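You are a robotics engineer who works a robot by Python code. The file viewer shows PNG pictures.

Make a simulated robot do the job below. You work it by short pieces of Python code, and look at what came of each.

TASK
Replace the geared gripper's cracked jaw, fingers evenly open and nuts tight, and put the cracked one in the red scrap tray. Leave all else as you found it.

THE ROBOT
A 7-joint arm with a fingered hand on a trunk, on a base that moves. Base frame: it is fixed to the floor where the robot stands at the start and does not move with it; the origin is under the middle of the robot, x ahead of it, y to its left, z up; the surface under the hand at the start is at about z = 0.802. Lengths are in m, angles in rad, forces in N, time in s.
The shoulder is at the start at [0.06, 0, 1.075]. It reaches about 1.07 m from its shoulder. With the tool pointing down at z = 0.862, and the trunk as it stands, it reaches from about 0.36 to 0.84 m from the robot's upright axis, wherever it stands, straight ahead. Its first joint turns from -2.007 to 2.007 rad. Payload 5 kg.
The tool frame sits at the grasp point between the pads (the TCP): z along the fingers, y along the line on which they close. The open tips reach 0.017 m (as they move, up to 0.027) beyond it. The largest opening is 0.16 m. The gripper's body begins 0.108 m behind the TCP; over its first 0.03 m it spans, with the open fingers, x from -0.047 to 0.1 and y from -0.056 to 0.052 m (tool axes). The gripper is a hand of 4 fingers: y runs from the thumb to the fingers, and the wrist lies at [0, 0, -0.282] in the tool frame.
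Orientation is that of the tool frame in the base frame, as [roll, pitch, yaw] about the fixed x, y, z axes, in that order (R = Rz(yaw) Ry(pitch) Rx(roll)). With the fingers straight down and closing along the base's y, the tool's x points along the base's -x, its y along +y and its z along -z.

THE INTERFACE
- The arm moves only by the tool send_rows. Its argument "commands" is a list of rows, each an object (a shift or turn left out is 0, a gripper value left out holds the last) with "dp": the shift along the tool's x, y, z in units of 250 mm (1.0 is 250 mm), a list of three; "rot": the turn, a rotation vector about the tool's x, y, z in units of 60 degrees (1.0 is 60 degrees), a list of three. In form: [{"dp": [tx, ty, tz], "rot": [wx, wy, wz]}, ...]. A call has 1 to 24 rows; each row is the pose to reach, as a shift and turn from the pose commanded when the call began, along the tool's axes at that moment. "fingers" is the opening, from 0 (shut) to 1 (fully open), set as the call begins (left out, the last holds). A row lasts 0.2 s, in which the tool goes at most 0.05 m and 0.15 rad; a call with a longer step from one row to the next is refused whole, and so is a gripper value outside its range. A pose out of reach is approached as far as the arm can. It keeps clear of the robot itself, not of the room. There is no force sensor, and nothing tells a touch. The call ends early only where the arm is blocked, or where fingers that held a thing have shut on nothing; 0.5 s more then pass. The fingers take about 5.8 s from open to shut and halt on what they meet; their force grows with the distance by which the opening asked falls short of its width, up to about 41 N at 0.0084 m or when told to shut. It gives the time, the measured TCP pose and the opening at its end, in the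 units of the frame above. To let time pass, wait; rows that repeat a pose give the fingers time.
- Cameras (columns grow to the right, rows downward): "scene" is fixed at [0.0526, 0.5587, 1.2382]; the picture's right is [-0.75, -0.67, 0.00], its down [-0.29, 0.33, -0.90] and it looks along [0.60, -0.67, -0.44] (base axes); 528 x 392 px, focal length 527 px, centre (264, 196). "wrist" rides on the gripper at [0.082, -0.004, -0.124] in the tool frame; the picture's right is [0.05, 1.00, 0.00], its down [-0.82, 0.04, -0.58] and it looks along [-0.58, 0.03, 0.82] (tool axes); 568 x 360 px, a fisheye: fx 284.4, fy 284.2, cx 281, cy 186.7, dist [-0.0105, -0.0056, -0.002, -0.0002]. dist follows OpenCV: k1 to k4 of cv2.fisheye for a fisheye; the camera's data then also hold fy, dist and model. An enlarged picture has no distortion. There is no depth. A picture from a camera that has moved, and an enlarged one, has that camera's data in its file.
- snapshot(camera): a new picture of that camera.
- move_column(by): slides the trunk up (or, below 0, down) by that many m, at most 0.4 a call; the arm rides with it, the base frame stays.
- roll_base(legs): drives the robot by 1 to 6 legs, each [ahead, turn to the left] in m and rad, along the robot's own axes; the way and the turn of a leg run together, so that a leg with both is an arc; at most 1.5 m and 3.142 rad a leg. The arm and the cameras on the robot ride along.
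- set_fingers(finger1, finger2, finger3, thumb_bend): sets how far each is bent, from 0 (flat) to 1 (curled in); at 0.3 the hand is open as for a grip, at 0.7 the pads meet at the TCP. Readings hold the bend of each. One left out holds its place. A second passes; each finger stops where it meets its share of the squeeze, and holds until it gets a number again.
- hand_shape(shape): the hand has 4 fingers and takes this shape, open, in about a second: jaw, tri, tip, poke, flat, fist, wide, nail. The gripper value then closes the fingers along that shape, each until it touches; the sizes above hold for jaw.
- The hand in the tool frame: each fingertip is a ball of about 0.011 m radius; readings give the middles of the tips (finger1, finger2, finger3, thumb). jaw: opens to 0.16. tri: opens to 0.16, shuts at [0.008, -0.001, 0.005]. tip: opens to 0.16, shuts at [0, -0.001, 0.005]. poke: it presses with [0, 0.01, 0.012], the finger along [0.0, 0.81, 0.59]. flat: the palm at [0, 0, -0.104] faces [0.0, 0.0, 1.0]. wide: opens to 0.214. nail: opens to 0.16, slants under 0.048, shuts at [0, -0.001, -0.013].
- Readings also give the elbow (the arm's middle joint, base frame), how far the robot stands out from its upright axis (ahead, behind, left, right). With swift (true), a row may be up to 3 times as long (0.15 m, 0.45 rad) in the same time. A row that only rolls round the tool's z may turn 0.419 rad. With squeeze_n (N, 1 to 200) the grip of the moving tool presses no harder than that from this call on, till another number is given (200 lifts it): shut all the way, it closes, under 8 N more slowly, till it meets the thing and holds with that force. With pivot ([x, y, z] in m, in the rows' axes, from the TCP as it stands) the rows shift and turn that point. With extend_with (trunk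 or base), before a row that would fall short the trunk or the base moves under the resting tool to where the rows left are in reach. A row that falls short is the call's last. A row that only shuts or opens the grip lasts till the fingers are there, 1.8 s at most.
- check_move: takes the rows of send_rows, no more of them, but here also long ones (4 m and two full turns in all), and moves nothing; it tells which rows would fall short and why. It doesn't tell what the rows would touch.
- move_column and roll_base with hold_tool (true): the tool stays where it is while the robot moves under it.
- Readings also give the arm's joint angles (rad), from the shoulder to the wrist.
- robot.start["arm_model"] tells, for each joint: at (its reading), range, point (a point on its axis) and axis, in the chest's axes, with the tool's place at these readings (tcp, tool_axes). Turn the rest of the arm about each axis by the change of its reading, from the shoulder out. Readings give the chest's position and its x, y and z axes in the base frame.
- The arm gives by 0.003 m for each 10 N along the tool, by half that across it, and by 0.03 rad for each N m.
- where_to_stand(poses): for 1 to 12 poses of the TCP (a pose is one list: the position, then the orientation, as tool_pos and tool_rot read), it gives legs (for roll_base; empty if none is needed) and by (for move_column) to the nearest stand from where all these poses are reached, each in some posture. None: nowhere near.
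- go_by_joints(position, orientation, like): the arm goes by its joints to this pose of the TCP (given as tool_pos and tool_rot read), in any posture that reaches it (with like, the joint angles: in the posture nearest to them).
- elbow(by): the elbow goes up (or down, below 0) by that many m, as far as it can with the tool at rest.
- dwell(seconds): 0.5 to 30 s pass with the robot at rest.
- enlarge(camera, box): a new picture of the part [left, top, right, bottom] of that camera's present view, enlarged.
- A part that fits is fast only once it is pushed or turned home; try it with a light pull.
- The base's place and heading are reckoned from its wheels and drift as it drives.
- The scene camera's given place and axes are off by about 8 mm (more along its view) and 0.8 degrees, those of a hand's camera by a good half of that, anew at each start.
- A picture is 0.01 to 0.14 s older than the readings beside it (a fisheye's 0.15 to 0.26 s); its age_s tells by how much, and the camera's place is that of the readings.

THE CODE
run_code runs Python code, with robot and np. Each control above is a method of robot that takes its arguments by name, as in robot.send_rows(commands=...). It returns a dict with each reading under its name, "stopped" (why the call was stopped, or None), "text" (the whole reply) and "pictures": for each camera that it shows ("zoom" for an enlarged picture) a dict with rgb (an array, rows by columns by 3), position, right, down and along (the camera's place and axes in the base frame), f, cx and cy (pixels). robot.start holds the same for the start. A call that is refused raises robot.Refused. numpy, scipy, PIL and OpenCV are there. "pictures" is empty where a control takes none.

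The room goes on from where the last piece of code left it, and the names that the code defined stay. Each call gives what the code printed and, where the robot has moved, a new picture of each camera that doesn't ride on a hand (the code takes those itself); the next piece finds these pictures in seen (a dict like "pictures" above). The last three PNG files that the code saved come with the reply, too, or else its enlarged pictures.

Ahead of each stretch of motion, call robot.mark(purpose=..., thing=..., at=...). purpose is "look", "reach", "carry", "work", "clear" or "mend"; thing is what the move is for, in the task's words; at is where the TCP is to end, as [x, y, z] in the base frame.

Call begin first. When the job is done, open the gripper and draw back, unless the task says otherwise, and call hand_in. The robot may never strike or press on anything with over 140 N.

Request:
begin()

```text
The code runs in /workdir/runs/start0.
time: 0.0
tool_pos: [0.5493, -0.3072, 0.9887]
tool_rot: [-3.14, 0.0, 3.141]
finger_gap: 0.1599
shape: jaw
bend: [0.3, 0.3, 0.3, 0.3]
fingertips: [[0.0304, 0.0893, 0.0068], [0.0003, 0.0896, 0.0075], [-0.0309, 0.0895, 0.0068], [0.0003, -0.0921, 0.0042]]
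joint angles: [0.531, 0.456, -0.038, 1.564, -0.353, 1.325, -2.517]
elbow: [0.2367, -0.1049, 1.4051]
trunk travel left (down, up): [-0.684, 0.306]
robot x, y, heading: [0.0007, -0.0014, 0.001]
stands out: [0.615, 0.302, 0.345, 0.415]
chest position: [0.0007, -0.0, 1.075]
chest axes: [[1.0, 0.0, -0.0001], [0.0, 1.0, 0.0], [0.0001, 0.0, 1.0]]
at 0 s; pictures: scene
```

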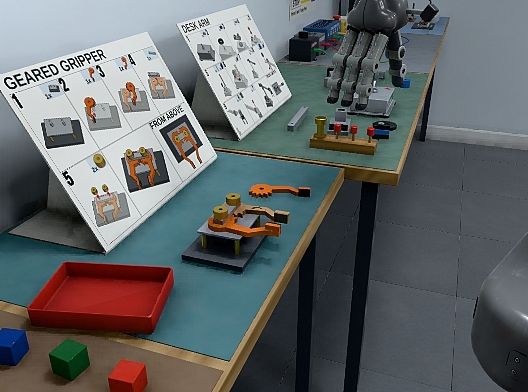

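```python
from PIL import Image
import json
print({k:v for k,v in robot.start.items() if k not in('pictures',)})
def save(p,n): Image.fromarray(np.asarray(p['rgb']).astype('uint8')).save(n)
r=robot.enlarge(camera='scene',box=[170,170,330,290]); z1=r['pictures']['zoom']; save(z1,'a.png'); print({k:v for k,v in z1.items() if k!='rgb'}, z1['rgb'].shape)
r=robot.enlarge(camera='scene',box=[0,30,220,255]); save(r['pictures']['zoom'],'b.png')
r=robot.snapshot(camera='wrist'); w0=r['pictures']['wrist']; save(w0,'c.png'); print({k:v for k,v in w0.items() if k!='rgb'})
```

```text
{'stopped': None, 'text': 'time: 0.0\ntool_pos: [0.5493, -0.3072, 0.9887]\ntool_rot: [-3.14, 0.0, 3.141]\nfinger_gap: 0.1599\nshape: jaw\nbend: [0.3, 0.3, 0.3, 0.3]\nfingertips: [[0.0304, 0.0893, 0.0068], [0.0003, 0.0896, 0.0075], [-0.0309, 0.0895, 0.0068], [0.0003, -0.0921, 0.0042]]\njoint angles: [0.531, 0.456, -0.038, 1.564, -0.353, 1.325, -2.517]\nelbow: [0.2367, -0.1049, 1.4051]\ntrunk travel left (down, up): [-0.684, 0.306]\nrobot x, y, heading: [0.0007, -0.0014, 0.001]\nstands out: [0.615, 0.302, 0.345, 0.415]\nchest position: [0.0007, -0.0, 1.075]\nchest axes: [[1.0, 0.0, -0.0001], [0.0, 1.0, 0.0], [0.0001, 0.0, 1.0]]', 'time': 0.0, 'tool_pos': [0.5493, -0.3072, 0.9887], 'tool_rot': [-3.14, 0.0, 3.141], 'finger_gap': 0.1599, 'shape': 'jaw', 'bend': [0.3, 0.3, 0.3, 0.3], 'fingertips': [[0.0304, 0.0893, 0.0068], [0.0003, 0.0896, 0.0075], [-0.0309, 0.0895, 0.0068], [0.0003, -0.0921, 0.0042]], 'joint angles': [0.531, 0.456, -0.038, 1.564, -0.353, 1.325, -2.517], 'elbow': [0.2367, -0.1049, 1.4051], 'trunk travel left (down, up)': [-0.684, 0.306], 'robot x, y, heading': [0.0007, -0.0014, 0.001], 'stands out': [0.615, 0.302, 0.345, 0.415], 'chest position': [0.0007, -0.0, 1.075], 'chest axes': [[1.0,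 0.0, -0.0001], [0.0, 1.0, 0.0], [0.0001, 0.0, 1.0]], 'arm_model': {'at': [0.5311, 0.45536, -0.03927, 1.56364, -0.35308, 1.32436, -2.51694], 'range': [[-1.95477, 1.95477], [-0.31416, 2.70526], [-2.56563, 2.56563], [0.03491, 2.56563], [-2.86234, 2.86234], [-2.86234, 2.86234], [-3.00197, 3.00197]], 'point': [[0.0599, 0.0, -0.0999], [0.0599, 0.0001, 0.0001], [0.1039, -0.0258, 0.1043], [0.2364, -0.1054, 0.3302], [0.3464, -0.1757, 0.3114], [0.5487, -0.3067, 0.1956], [0.5487, -0.3067, 0.1256]], 'axis': [[0.0001, 0.0, -1.0], [0.5065, 0.8622, 0.0], [0.3791, -0.2227, 0.8982], [0.5365, 0.8438, -0.0172], [0.7567, -0.4899, -0.4329], [0.7025, 0.5061, -0.5004], [0.0, -0.0004, -1.0]], 'slides': [False, False, False, False, False, False, False], 'tcp': [0.5487, -0.3068, -0.0861], 'tool_axes': [[-1.0, 0.0001, 0.0], [0.0001, 1.0, -0.0004], [0.0, -0.0004, -1.0]]}}
{'position': array([0.0526, 0.5587, 1.2382]), 'right': array([-0.7459, -0.666 ,  0.    ]), 'down': array([-0.2916,  0.3266, -0.8991]), 'along': array([ 0.5988, -0.6707, -0.4378]), 'f': 1721.3, 'cx': 309.7, 'cy': 84.9, 'age_s': 0.1} (392, 528, 3)
{'position': array([ 0.4662, -0.3117,  1.1128]), 'right': array([-5.080e-02,  9.987e-01, -9.000e-04]), 'down': array([0.8165, 0.042 , 0.5759]), 'along': array([ 0.5752,  0.0286, -0.8176]), 'f': 284.4, 'cx': 281.0, 'cy': 186.7, 'fy': 284.2, 'dist': array([-0.0105, -0.0056, -0.002 , -0.0002]), 'model': 'fisheye', 'age_s': 0.245}
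at 0 s; pictures: a.png, b.png, c.png
```

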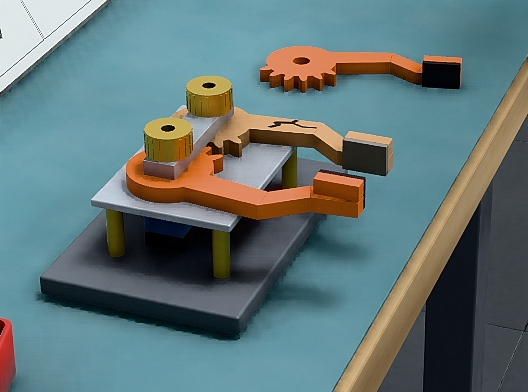

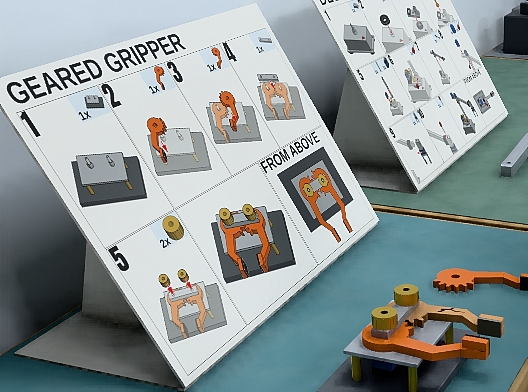

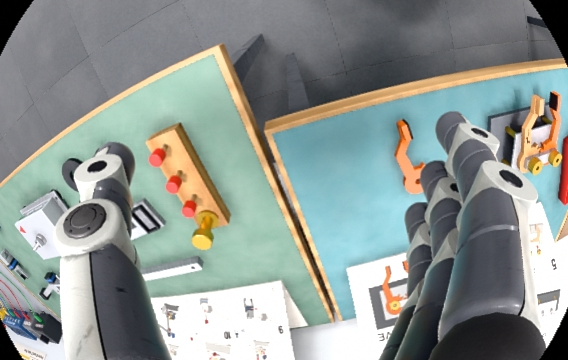

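```python
def zoom(cam,box,n=None,scale=2):
    r=robot.enlarge(camera=cam,box=box); p=r['pictures']['zoom']
    if n:
        im=Image.fromarray(np.asarray(p['rgb']).astype('uint8'))
        if scale!=1: im=im.resize((int(im.width*scale),int(im.height*scale)),Image.BICUBIC)
        im.save(n)
    return p
zoom('scene',[20,60,130,150],'a.png')
zoom('scene',[95,45,195,125],'b.png')
zoom('scene',[75,115,215,235],'c.png')
```

```text
at 0 s; pictures: a.png, b.png, c.png
```

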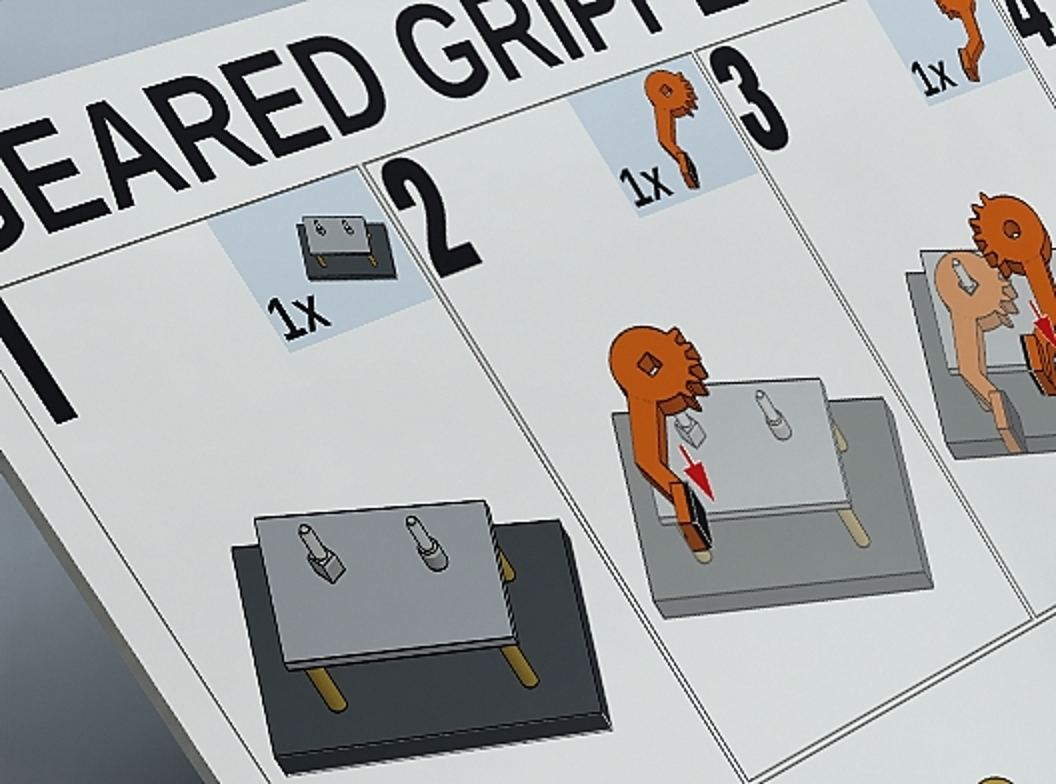

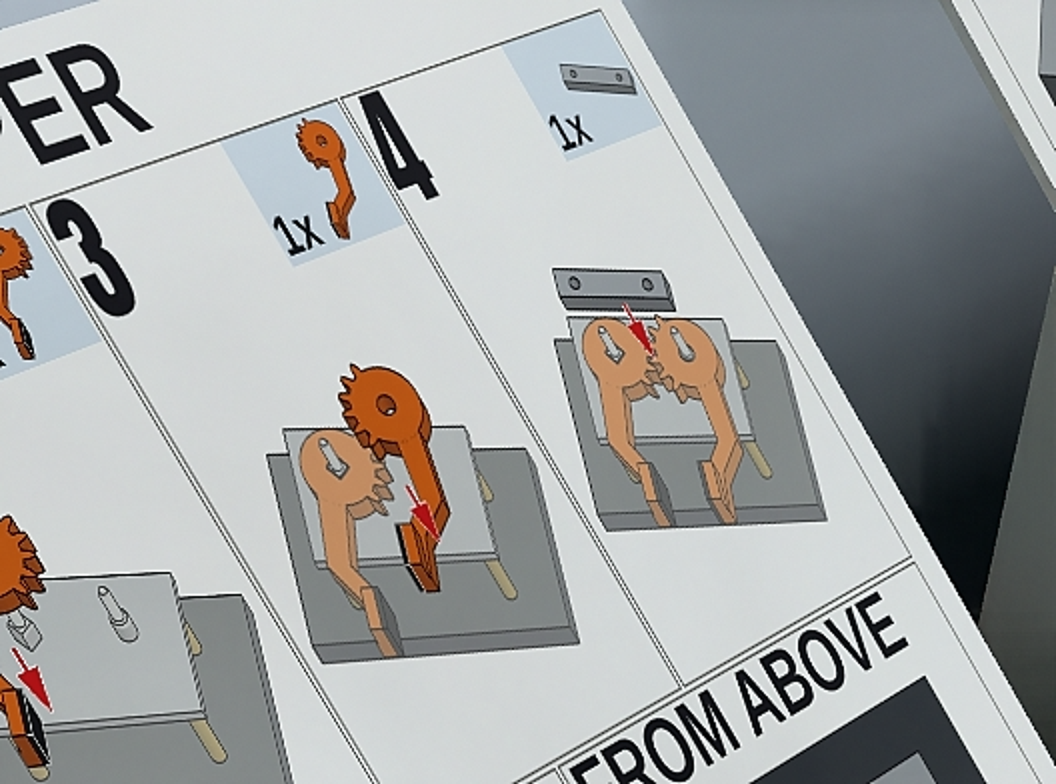

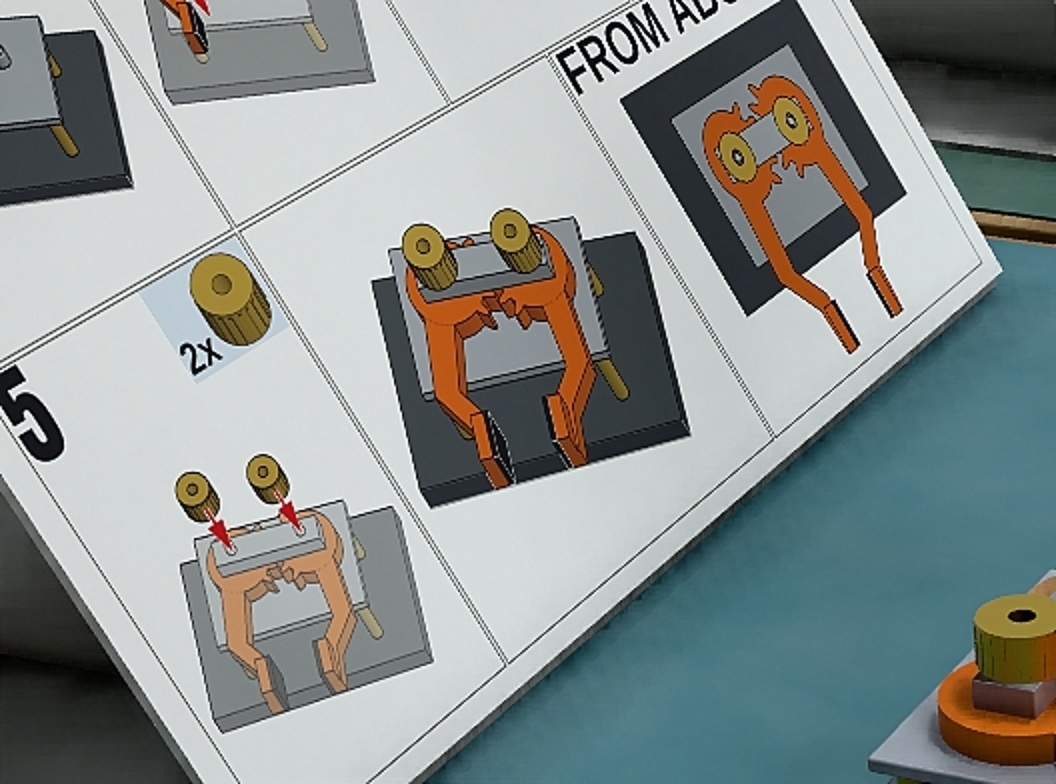

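```python
zA=zoom('scene',[190,183,278,249],'a.png')
zB=zoom('scene',[235,165,323,231],'b.png')
zC=zoom('wrist',[470,80,568,190],'c.png')
for z in (zA,zB,zC): print({k:v for k,v in z.items() if k!='rgb'}, z['rgb'].shape)
```

```text
{'position': array([0.0526, 0.5587, 1.2382]), 'right': array([-0.7459, -0.666 ,  0.    ]), 'down': array([-0.2916,  0.3266, -0.8991]), 'along': array([ 0.5988, -0.6707, -0.4378]), 'f': 3129.7, 'cx': 442.2, 'cy': 77.2, 'age_s': 0.1} (392, 528, 3)
{'position': array([0.0526, 0.5587, 1.2382]), 'right': array([-0.7459, -0.666 ,  0.    ]), 'down': array([-0.2916,  0.3266, -0.8991]), 'along': array([ 0.5988, -0.6707, -0.4378]), 'f': 3129.7, 'cx': 174.9, 'cy': 184.1, 'age_s': 0.1} (392, 528, 3)
{'position': array([ 0.4662, -0.3117,  1.1128]), 'right': array([-5.080e-02,  9.987e-01, -9.000e-04]), 'down': array([0.8165, 0.042 , 0.5759]), 'along': array([ 0.5752,  0.0286, -0.8176]), 'f': 529.5, 'cx': -418.4, 'cy': 462.2, 'age_s': 0.245} (568, 568, 3)
at 0 s; pictures: a.png, b.png, c.png
```

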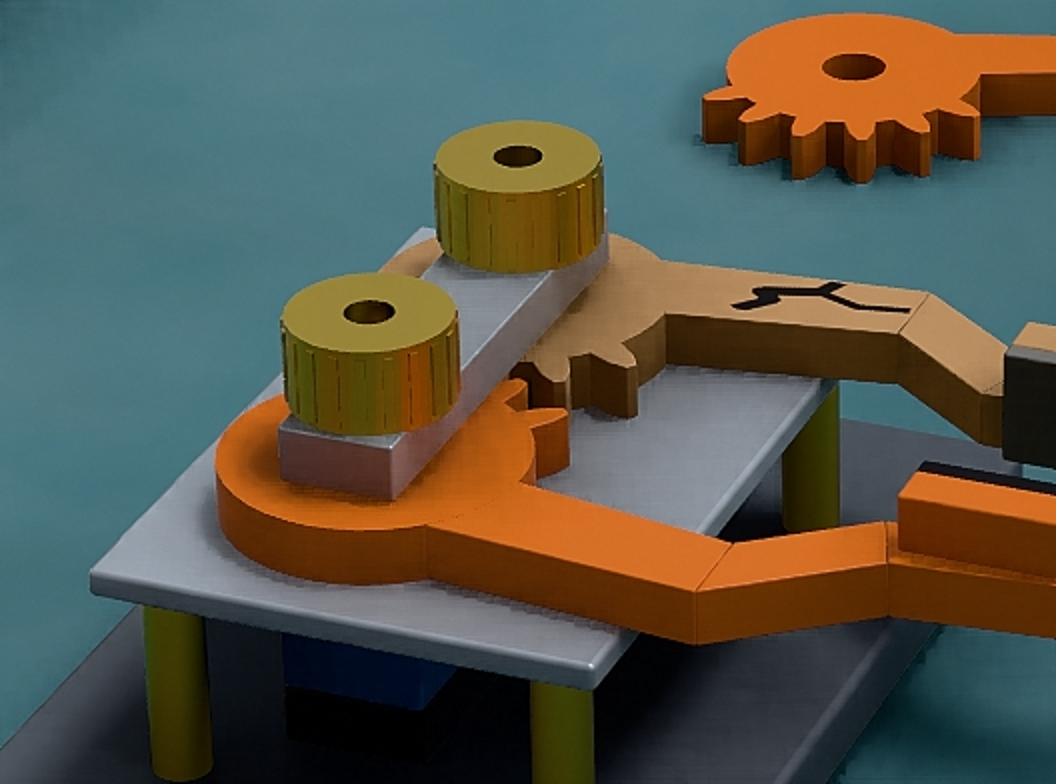

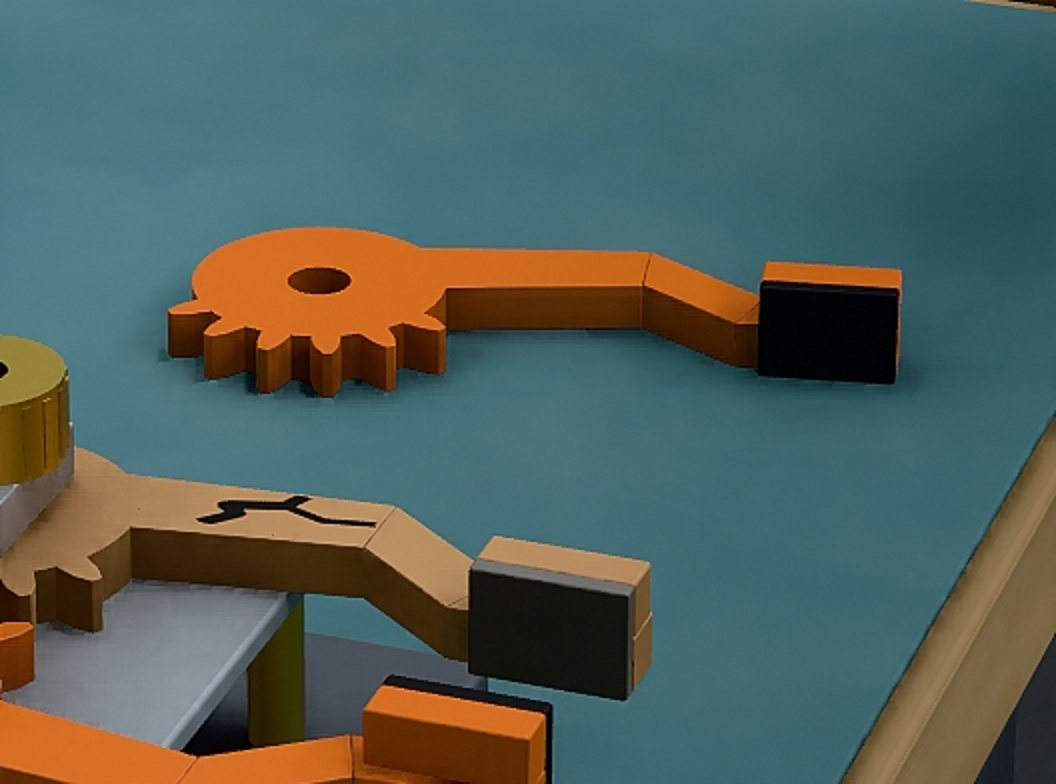

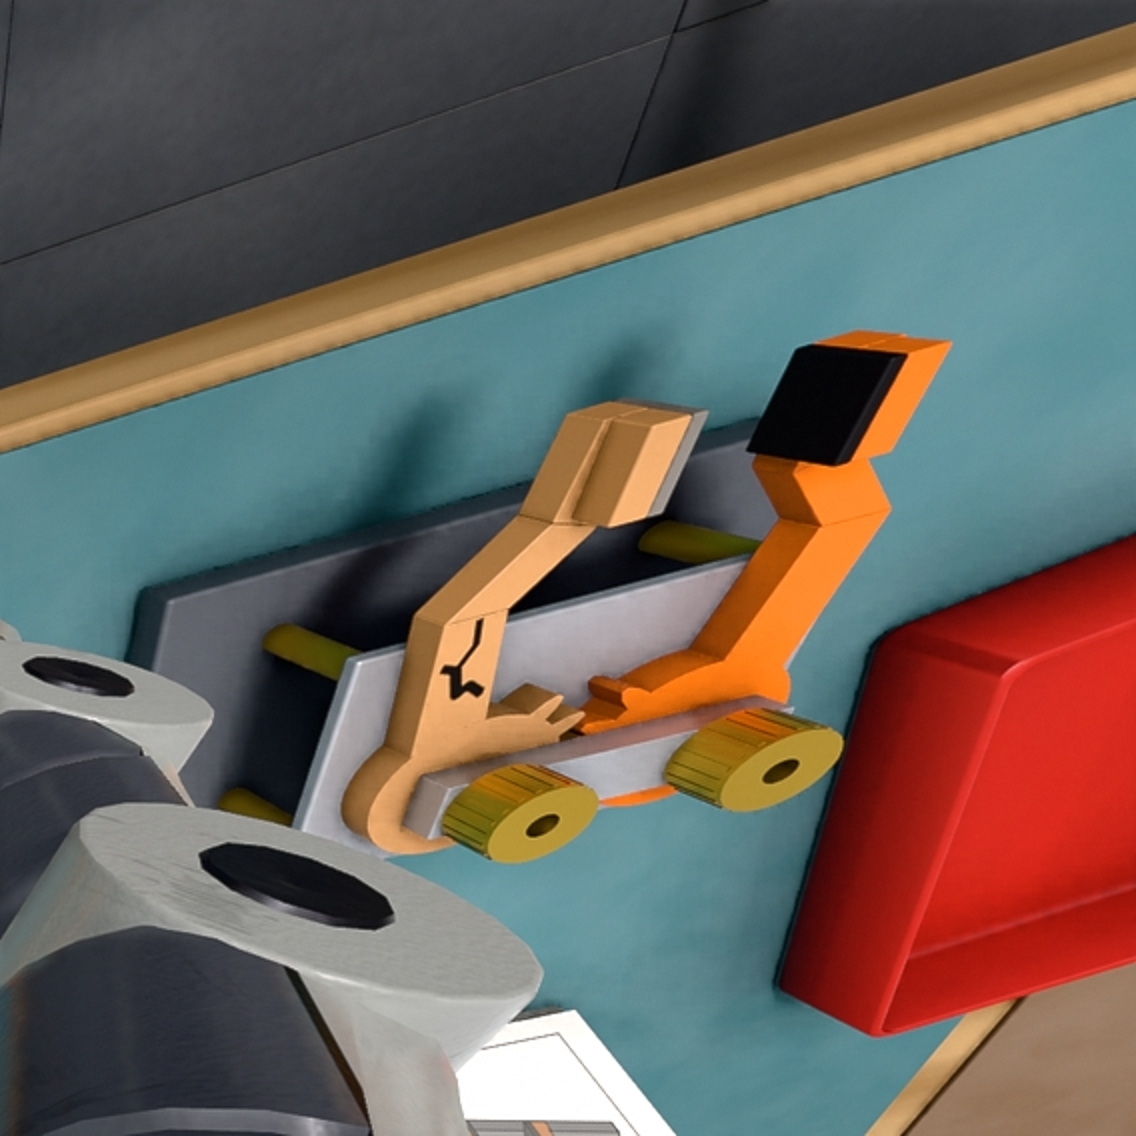

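```python
from scipy.spatial.transform import Rotation as Rot
np.set_printoptions(precision=4,suppress=True,linewidth=150)
def ray(p,u,v,s=2):
    # u,v in picture enlarged s times (pixel index coordinates)
    u=(u+0.5)/s-0.5; v=(v+0.5)/s-0.5
    d=np.array(p['along'])+np.array(p['right'])*(u-p['cx'])/p['f']+np.array(p['down'])*(v-p['cy'])/p['f']
    return np.array(p['position']),d/np.linalg.norm(d)
def tri(*rs):
    A=np.zeros((3,3));b=np.zeros(3)
    for o,d in rs:
        M=np.eye(3)-np.outer(d,d);A+=M;b+=M@o
    x=np.linalg.solve(A,b)
    return x,[float(np.linalg.norm(np.cross(x-o,d))) for o,d in rs]
def onz(r,z):
    o,d=r; return o+d*(z-o[2])/d[2]
print('L',tri(ray(zA,369,312),ray(zC,781,771)))
print('R',tri(ray(zA,518,156),ray(zC,543,825)))
print('crack elbow outer top',tri(ray(zA,926,292),ray(zC,443,623)))
print('orange elbow outer top',tri(ray(zA,696,590),ray(zC,890,508)))
sc=robot.snapshot(camera='scene')['pictures']['scene']
for n,(u,v) in dict(trayA=(27,311),trayB=(57,263),trayC=(173,268),trayD=(155,319)).items(): print(n,onz(ray(sc,u,v,1),0.83))
for n,(u,v) in dict(boardA=(106,252),boardB=(217,158),edge1=(343,170),edge2=(229,361),b1=(182,261),b2=(242,272)).items(): print(n,onz(ray(sc,u,v,1),0.802))
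print('spare hole',onz(ray(zB,319,280),0.81))
zD=zoom('wrist',[370,105,465,200],'a.png')
zE=zoom('wrist',[60,110,160,210],'b.png')
zF=zoom('scene',[310,0,430,120],'c.png')
```

```text
L (array([0.5626, 0.0853, 0.8802]), [0.0013131603201518528, 0.001313160320152033])
R (array([0.5804, 0.0408, 0.8797]), [0.0011001073020825989, 0.0011001073020824948])
crack elbow outer top (array([0.5393, 0.0049, 0.8587]), [0.0004404194636206842, 0.0004404194636207879])
orange elbow outer top (array([0.5072, 0.0841, 0.8602]), [0.0003210408969926911, 0.0003210408969927123])
trayA [0.6131 0.3657 0.83  ]
trayB [0.6845 0.287  0.83  ]
trayC [0.5533 0.1866 0.83  ]
trayD [0.4843 0.2709 0.83  ]
boardA [0.6999 0.2019 0.802 ]
boardB [ 0.8554 -0.1838  0.802 ]
edge1 [ 0.6085 -0.3135  0.802 ]
edge2 [0.3904 0.2408 0.802 ]
b1 [0.5923 0.14   0.802 ]
b2 [0.5045 0.1007 0.802 ]
spare hole [ 0.6637 -0.1183  0.81  ]
at 0 s; pictures: a.png, b.png, c.png
```

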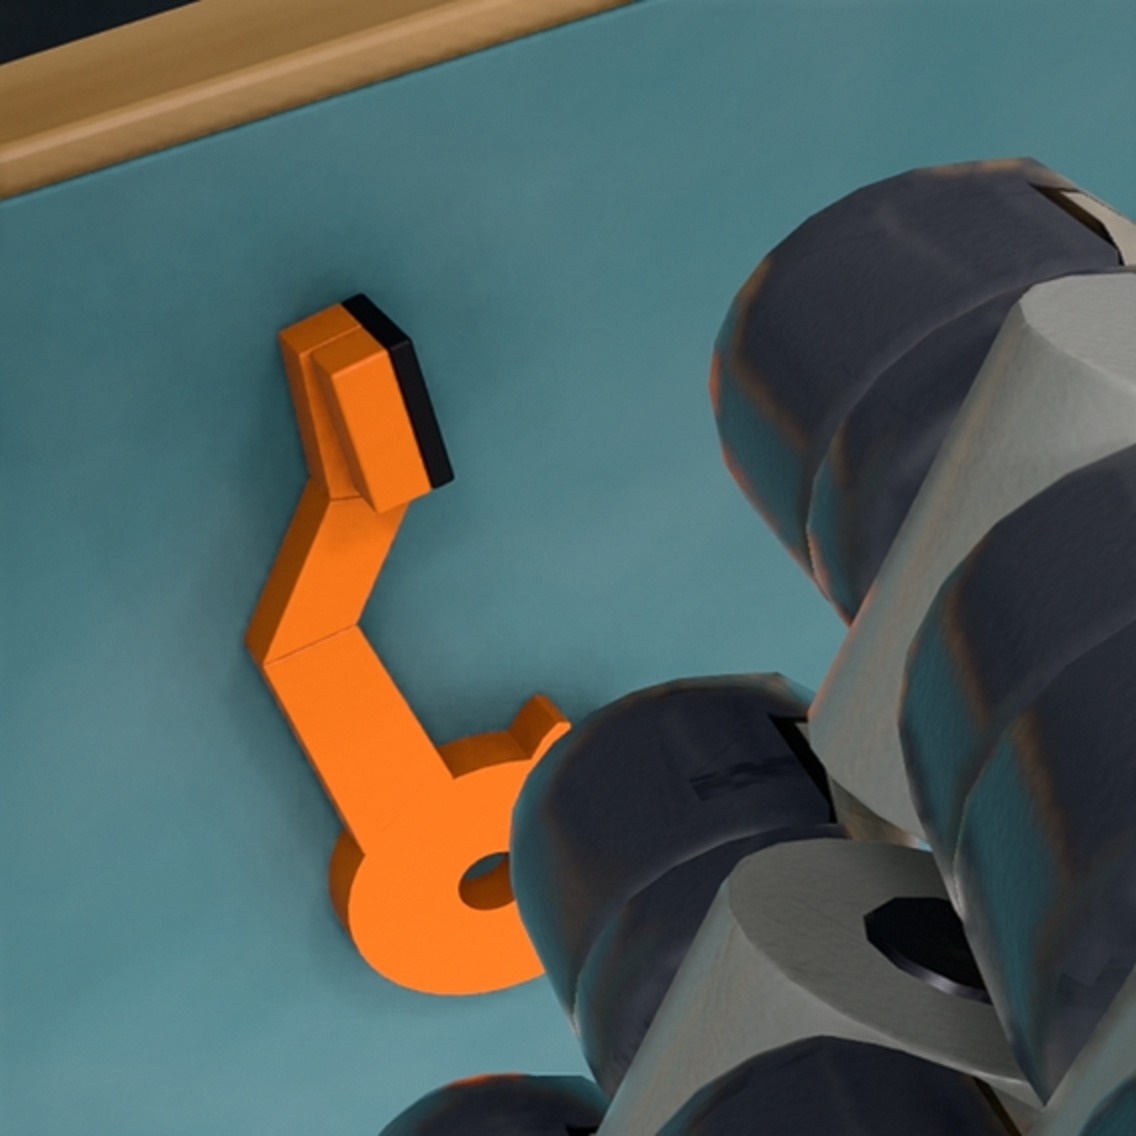

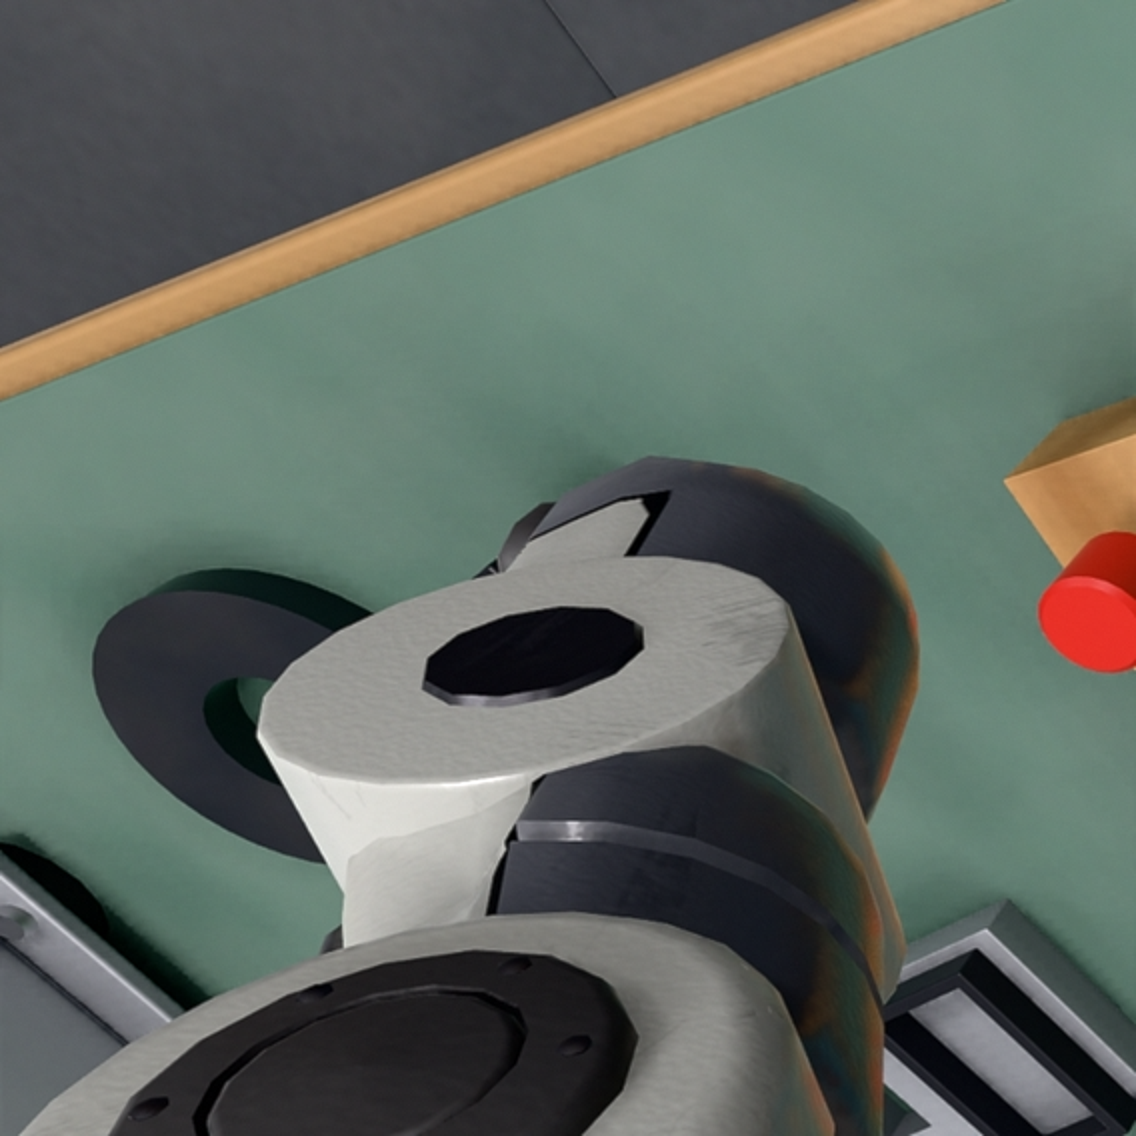

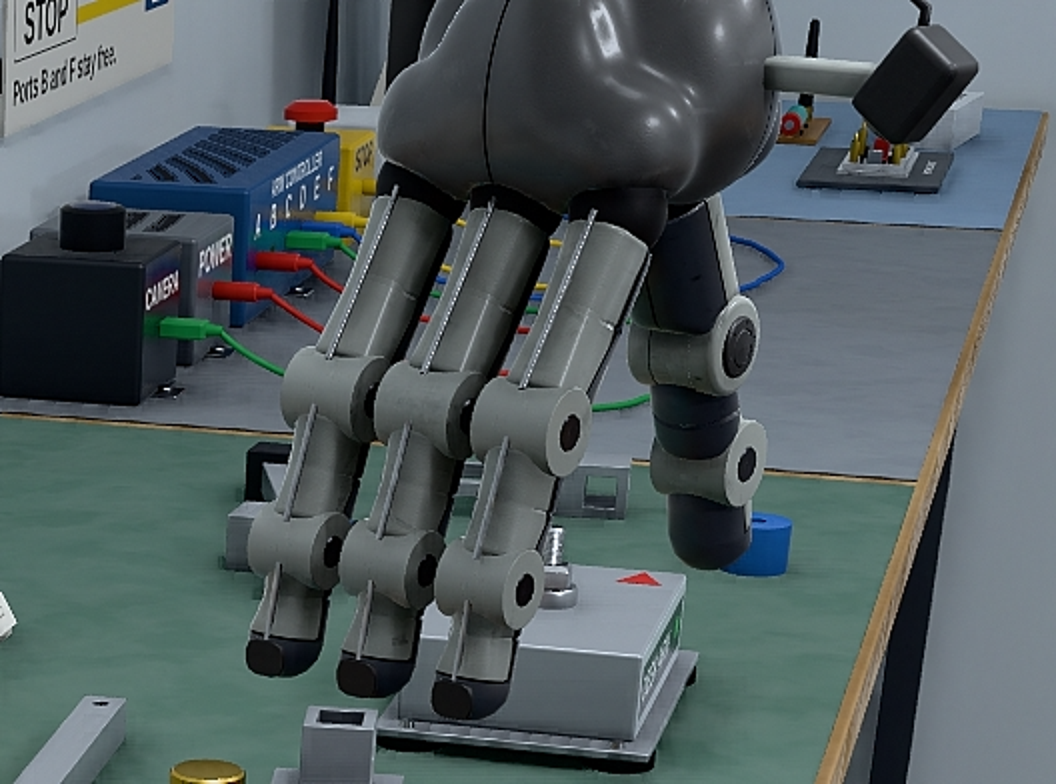

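```python
import pickle
def Ryaw(deg): return Rot.from_euler('xyz',[np.pi,0,np.radians(deg)]).as_matrix()
S=dict(p=np.array(robot.start['tool_pos']),yaw=180.0,last=robot.start)
LOG=[]
def show(r):
    print({k:r.get(k) for k in('time','stopped','tool_pos','tool_rot','finger_gap','fingertips','bend','joint angles')})
def send(poses,gap=None,quiet=False,**kw):
    """poses: list of (pos,yaw_deg); tool straight down"""
    out=None
    for i in range(0,len(poses),24):
        ch=poses[i:i+24]; R0=Ryaw(S['yaw']); rows=[]
        for p,y in ch:
            rows.append(dict(dp=(R0.T@(np.array(p)-S['p'])/0.25).tolist(),rot=[0,0,-(y-S['yaw'])/60.0]))
        a=dict(kw)
        if gap is not None and i==0: a['fingers']=float(np.clip(gap/0.16,0,1))
        out=robot.send_rows(commands=rows,**a)
        S['p']=np.array(ch[-1][0],float);S['yaw']=float(ch[-1][1]);S['last']=out
        LOG.append((S['p'].copy(),S['yaw'],{k:v for k,v in out.items() if k!='pictures'}))
        if out['stopped']:
            print('STOPPED',out['text']);break
    if not quiet:
        show(out); print(' cmd',S['p'],S['yaw'],' err mm',(np.array(out['tool_pos'])-S['p'])*1000)
    return out
def line(p,yaw=None,step=0.035,dyaw=8.3,n=None,p0=None,y0=None):
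    p0=S['p'] if p0 is None else np.array(p0,float); y0=S['yaw'] if y0 is None else y0
    p=np.array(p,float); yaw=y0 if yaw is None else yaw
    if n is None: n=max(1,int(np.ceil(max(np.linalg.norm(p-p0)/step,abs(yaw-y0)/dyaw)-1e-9)))
    return [(p0+(p-p0)*k/n,y0+(yaw-y0)*k/n) for k in range(1,n+1)]
def check(poses):
    R0=Ryaw(S['yaw'])
    rows=[dict(dp=(R0.T@(np.array(p)-S['p'])/0.25).tolist(),rot=[0,0,-(y-S['yaw'])/60.0]) for p,y in poses]
    return robot.check_move(commands=rows)
def proj(p,X):
    X=np.atleast_2d(X)-np.array(p['position'])
    x=X@np.array(p['right']);y=X@np.array(p['down']);z=X@np.array(p['along'])
    if p.get('model')=='fisheye':
        r=np.hypot(x,y);th=np.arctan2(r,z);k=p['dist']
        td=th*(1+k[0]*th**2+k[1]*th**4+k[2]*th**6+k[3]*th**8)
        return np.c_[p['cx']+p['f']*td*x/r,p['cy']+p['fy']*td*y/r]
    return np.c_[p['cx']+p['f']*x/z,p['cy']+p['f']*y/z]
print(check([((0.58,0.04,0.95),60),((0.58,0.04,0.90),-20),((0.58,0.04,0.88),-80),((0.58,0.04,0.88),-100)])['text'])
robot.mark(purpose='reach',thing='nut over the cracked jaw',at=[0.580,0.041,0.881])
r=robot.hand_shape(shape='tip'); show(r)
r=send(line((0.568,-0.10,0.975),115),gap=0.036)
print(r['pictures'].keys())
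w1=robot.snapshot(camera='wrist')['pictures']['wrist']; Image.fromarray(w1['rgb']).resize((1136,720),Image.BICUBIC).save('a.png')
```

```text
every row is in reach
fingertips at the last pose, as now bent (base frame): [[0.486, 0.026, 0.873], [0.491, 0.056, 0.873], [0.496, 0.086, 0.873], [0.67, 0.024, 0.876]]
{'time': 0.9, 'stopped': None, 'tool_pos': [0.5493, -0.3072, 0.9888], 'tool_rot': [-3.14, 0.0, 3.141], 'finger_gap': 0.1599, 'fingertips': [[0.0302, 0.124, -0.0138], [0.0003, 0.0896, 0.0075], [-0.031, 0.1237, -0.0135], [0.0002, -0.0925, 0.0043]], 'bend': [0.02, 0.3, 0.02, 0.25], 'joint angles': [0.531, 0.456, -0.038, 1.564, -0.353, 1.325, -2.517]}
{'time': 3.0, 'stopped': None, 'tool_pos': [0.5686, -0.1, 0.9755], 'tool_rot': [-3.141, 0.006, 2.004], 'finger_gap': 0.0453, 'fingertips': [[0.0296, 0.1251, -0.0146], [0.0, 0.029, 0.0057], [-0.03, 0.1243, -0.015], [-0.0002, -0.0409, 0.0048]], 'bend': [0.01, 0.61, 0.01, 0.57], 'joint angles': [0.073, 0.33, -0.141, 1.794, -0.281, 1.196, -0.993]}
 cmd [ 0.568 -0.1    0.975] 115.0  err mm [0.6 0.  0.5]
dict_keys([])
at 3 s; pictures: scene, a.png
```

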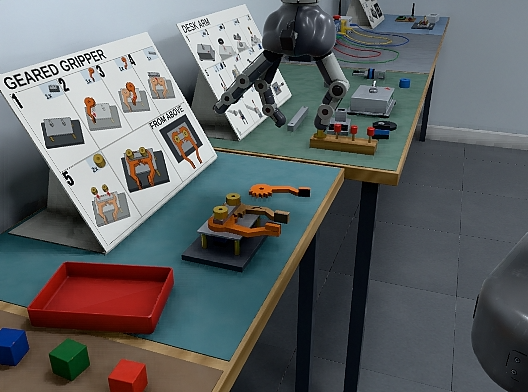

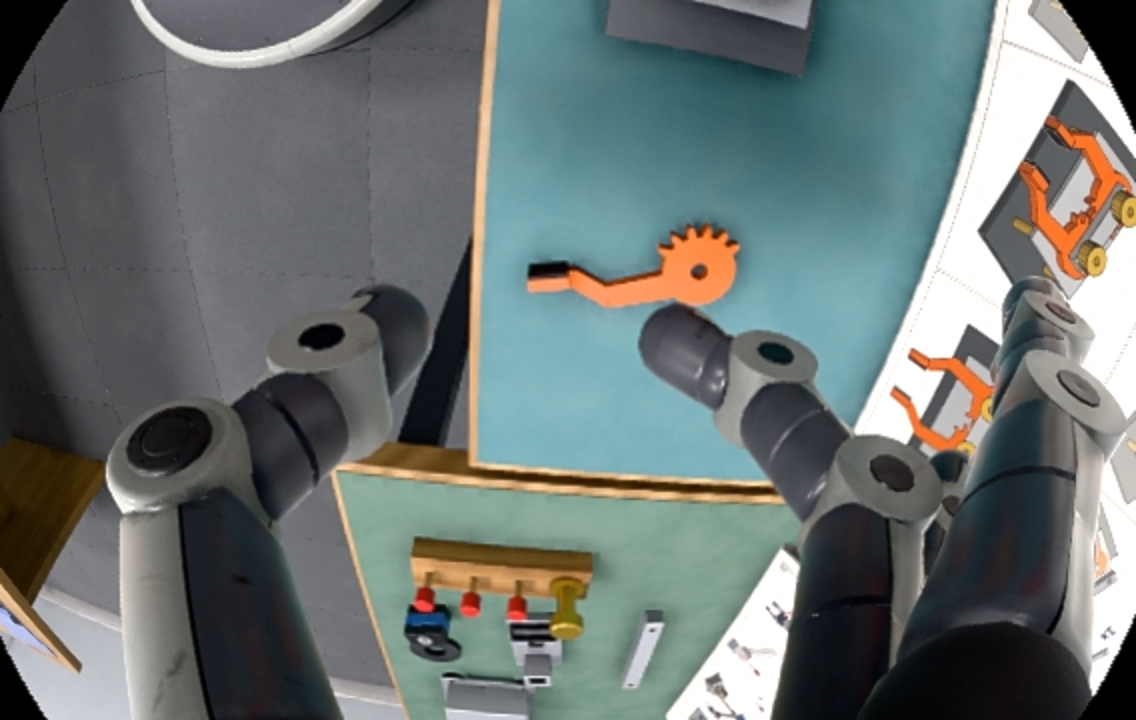

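```python
PIC={}
def shot(name,cam,box=None,n=None,scale=2):
    r=robot.enlarge(camera=cam,box=[int(round(b)) for b in box]) if box is not None else robot.snapshot(camera=cam)
    p=r['pictures']['zoom' if box is not None else cam]
    p['cam']=cam
    for k in('tool_pos','tool_rot','fingertips','finger_gap','joint angles','time'): p[k]=r.get(k)
    p['cmd']=(S['p'].copy(),S['yaw'])
    PIC[name]=p
    if n:
        im=Image.fromarray(np.asarray(p['rgb']).astype('uint8'))
        im.resize((int(im.width*scale),int(im.height*scale)),Image.BICUBIC).save(n)
    return p
for k,z,c in (('zA',zA,'scene'),('zB',zB,'scene'),('zC',zC,'wrist'),('zD',zD,'wrist'),('zF',zF,'scene')):
    z['cam']=c; z['tool_pos']=robot.start['tool_pos']; z['tool_rot']=robot.start['tool_rot']; PIC[k]=z
p=shot('w1s','wrist',[258,75,378,195],'a.png'); print({k:v for k,v in p.items() if k!='rgb'})
p=shot('s1h','scene',[235,55,355,145],'b.png')
p=shot('w1','wrist',None,'c.png'); print({k:v for k,v in p.items() if k!='rgb'})
```

```text
{'position': array([ 0.5299, -0.0281,  1.0996]), 'right': array([ 0.8848,  0.4659, -0.0018]), 'down': array([ 0.3805, -0.7203,  0.58  ]), 'along': array([ 0.269 , -0.5139, -0.8147]), 'f': 1222.1, 'cx': 105.8, 'cy': 530.8, 'age_s': 0.228, 'cam': 'wrist', 'tool_pos': None, 'tool_rot': None, 'fingertips': None, 'finger_gap': None, 'joint angles': None, 'time': None, 'cmd': (array([ 0.568, -0.1  ,  0.975]), 115.0)}
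{'position': array([ 0.5299, -0.0281,  1.0996]), 'right': array([ 0.8848,  0.4659, -0.0018]), 'down': array([ 0.3805, -0.7203,  0.58  ]), 'along': array([ 0.269 , -0.5139, -0.8147]), 'f': 284.4, 'cx': 281.0, 'cy': 186.7, 'fy': 284.2, 'dist': array([-0.0105, -0.0056, -0.002 , -0.0002]), 'model': 'fisheye', 'age_s': 0.228, 'cam': 'wrist', 'tool_pos': None, 'tool_rot': None, 'fingertips': None, 'finger_gap': None, 'joint angles': None, 'time': None, 'cmd': (array([ 0.568, -0.1  ,  0.975]), 115.0)}
at 3 s; pictures: a.png, b.png, c.png
```

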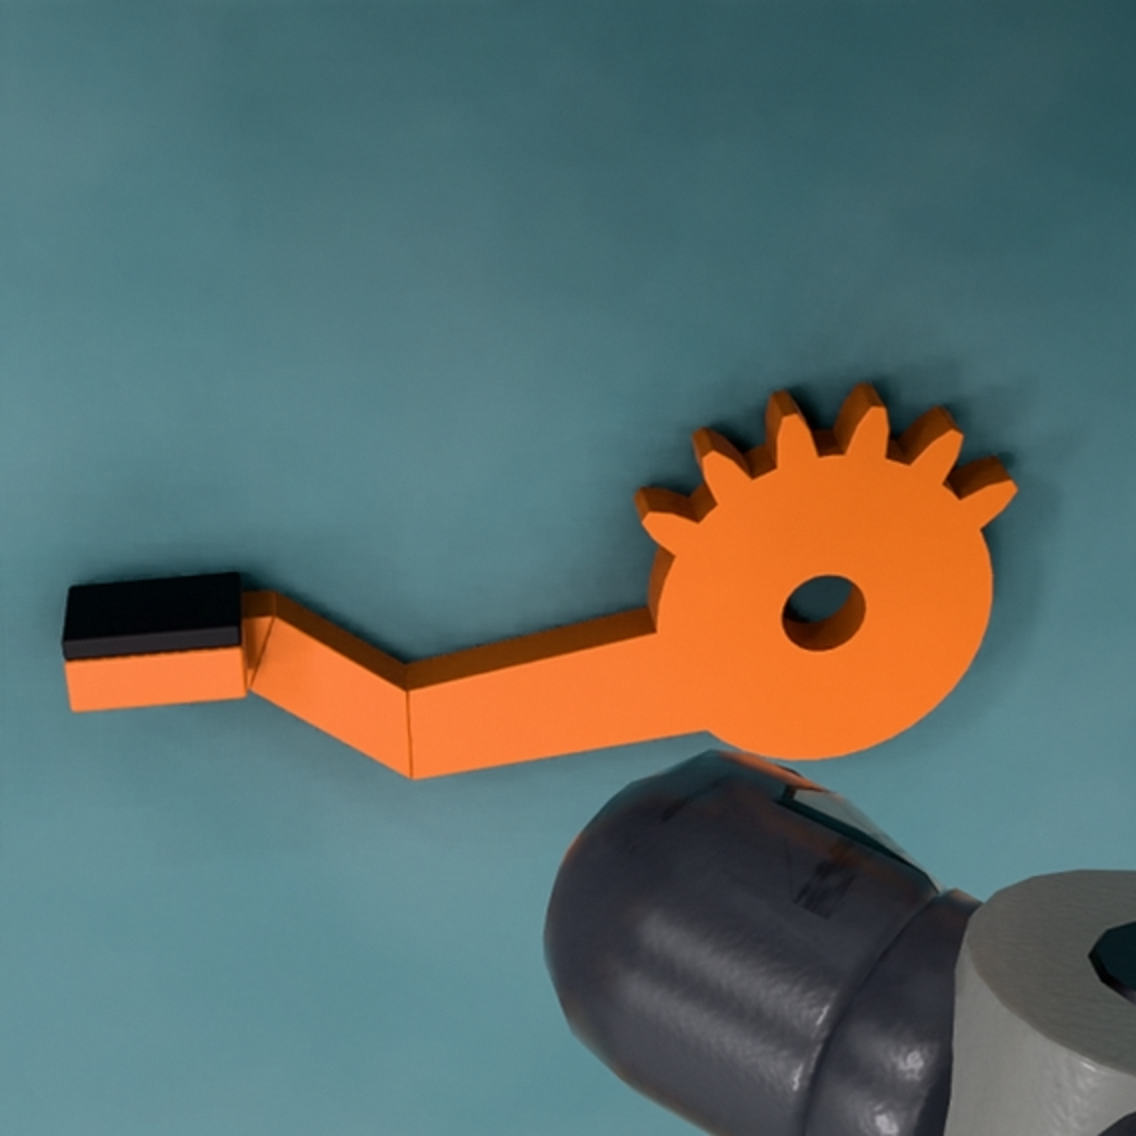

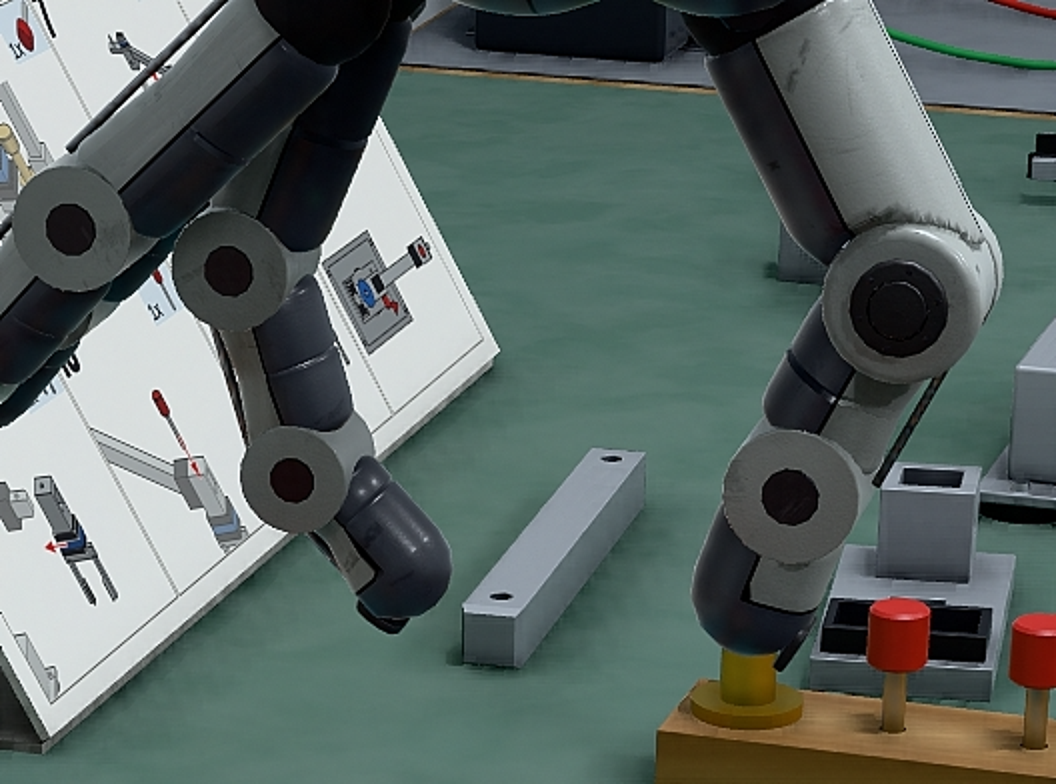

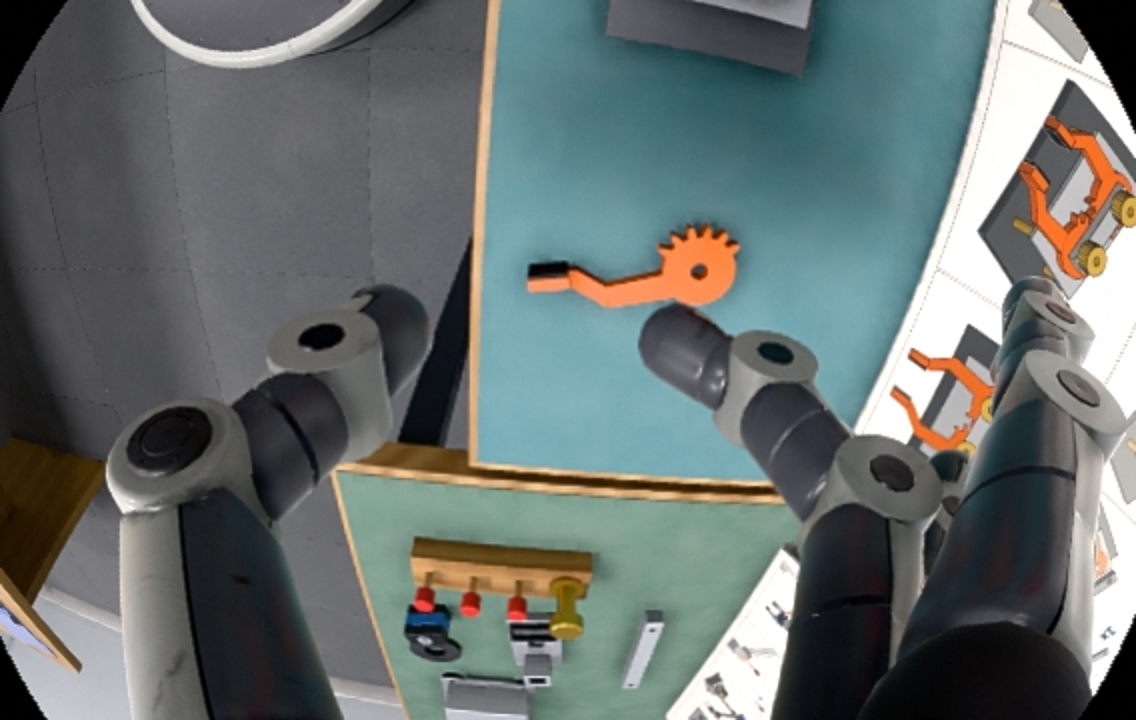

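```python
print(robot.snapshot(camera='wrist')['text'])
r=send(line((0.579,0.030,0.965),68))
p=shot('w2','wrist',None,'a.png')
print(proj(p,[[0.5626,0.0853,0.88],[0.5804,0.0408,0.88],[0.49,0.03,0.86],[0.6637,-0.1183,0.81]]))
```

```text
taken
{'time': 4.8, 'stopped': None, 'tool_pos': [0.5777, 0.0307, 0.9642], 'tool_rot': [3.14, -0.002, 1.183], 'finger_gap': 0.0357, 'fingertips': [[0.0296, 0.1251, -0.0146], [-0.0003, 0.0283, 0.0059], [-0.03, 0.1243, -0.015], [0.0004, -0.0305, 0.0041]], 'bend': [0.01, 0.61, 0.01, 0.61], 'joint angles': [-0.23, 0.346, -0.206, 1.803, -0.237, 1.171, 0.061]}
 cmd [0.579 0.03  0.965] 68.0  err mm [-1.3  0.7 -0.8]
[[236.9794  60.3174]
 [280.4255 105.1983]
 [191.7175 142.1703]
 [385.4084 184.547 ]]
at 5 s; pictures: scene, a.png
```

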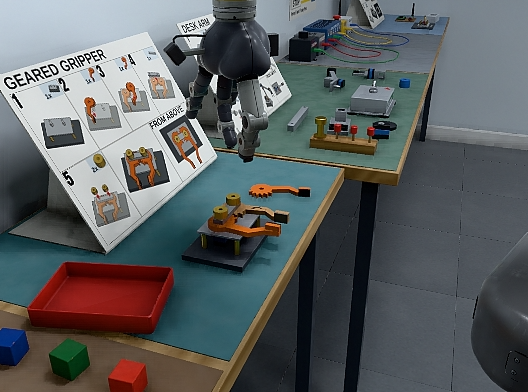

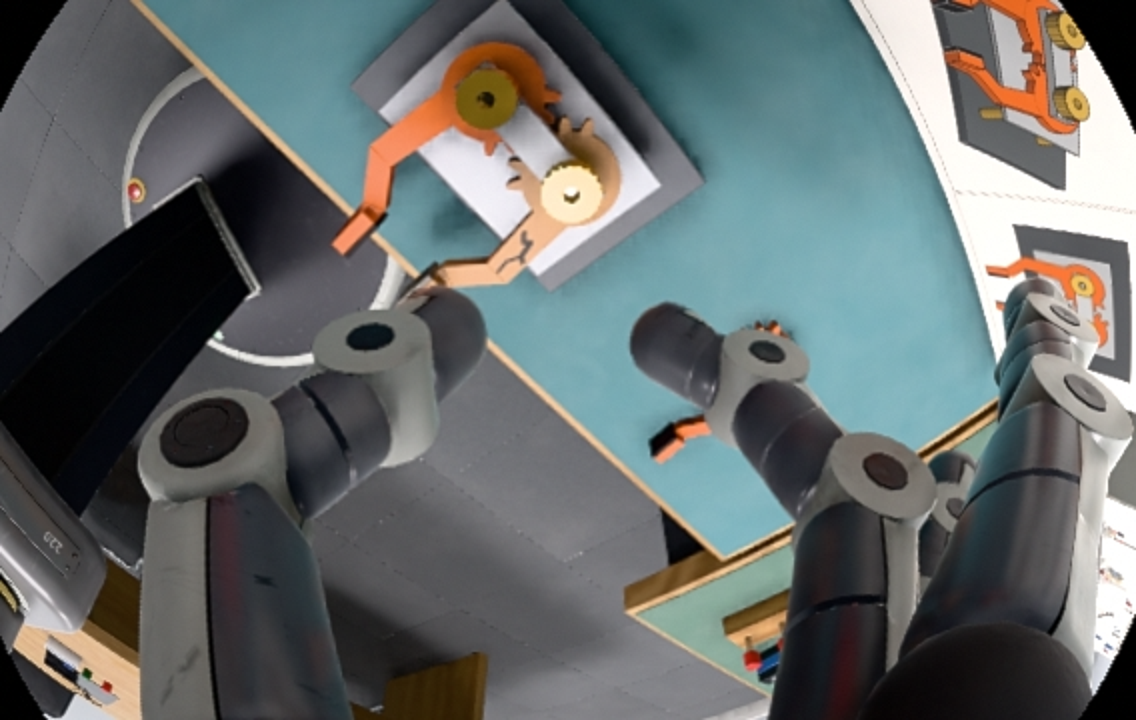

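```python
p=shot('w2g','wrist',[215,10,335,130],'a.png'); print({k:v for k,v in p.items() if k!='rgb'})
p=shot('w2f','wrist',[160,45,280,165],'b.png')
p=shot('w2s','wrist',[305,145,405,245],'c.png')
p=shot('s2h','scene',[180,85,290,167])
p=shot('w2t','wrist',[150,120,270,240])
```

```text
{'position': array([0.6039, 0.1076, 1.0886]), 'right': array([ 0.9436, -0.331 ,  0.0018]), 'down': array([-0.2715, -0.7708,  0.5764]), 'along': array([-0.1895, -0.5443, -0.8172]), 'f': 1059.4, 'cx': 311.2, 'cy': 782.2, 'age_s': 0.225, 'cam': 'wrist', 'tool_pos': None, 'tool_rot': None, 'fingertips': None, 'finger_gap': None, 'joint angles': None, 'time': None, 'cmd': (array([0.579, 0.03 , 0.965]), 68.0)}
at 5 s; pictures: a.png, b.png, c.png
```

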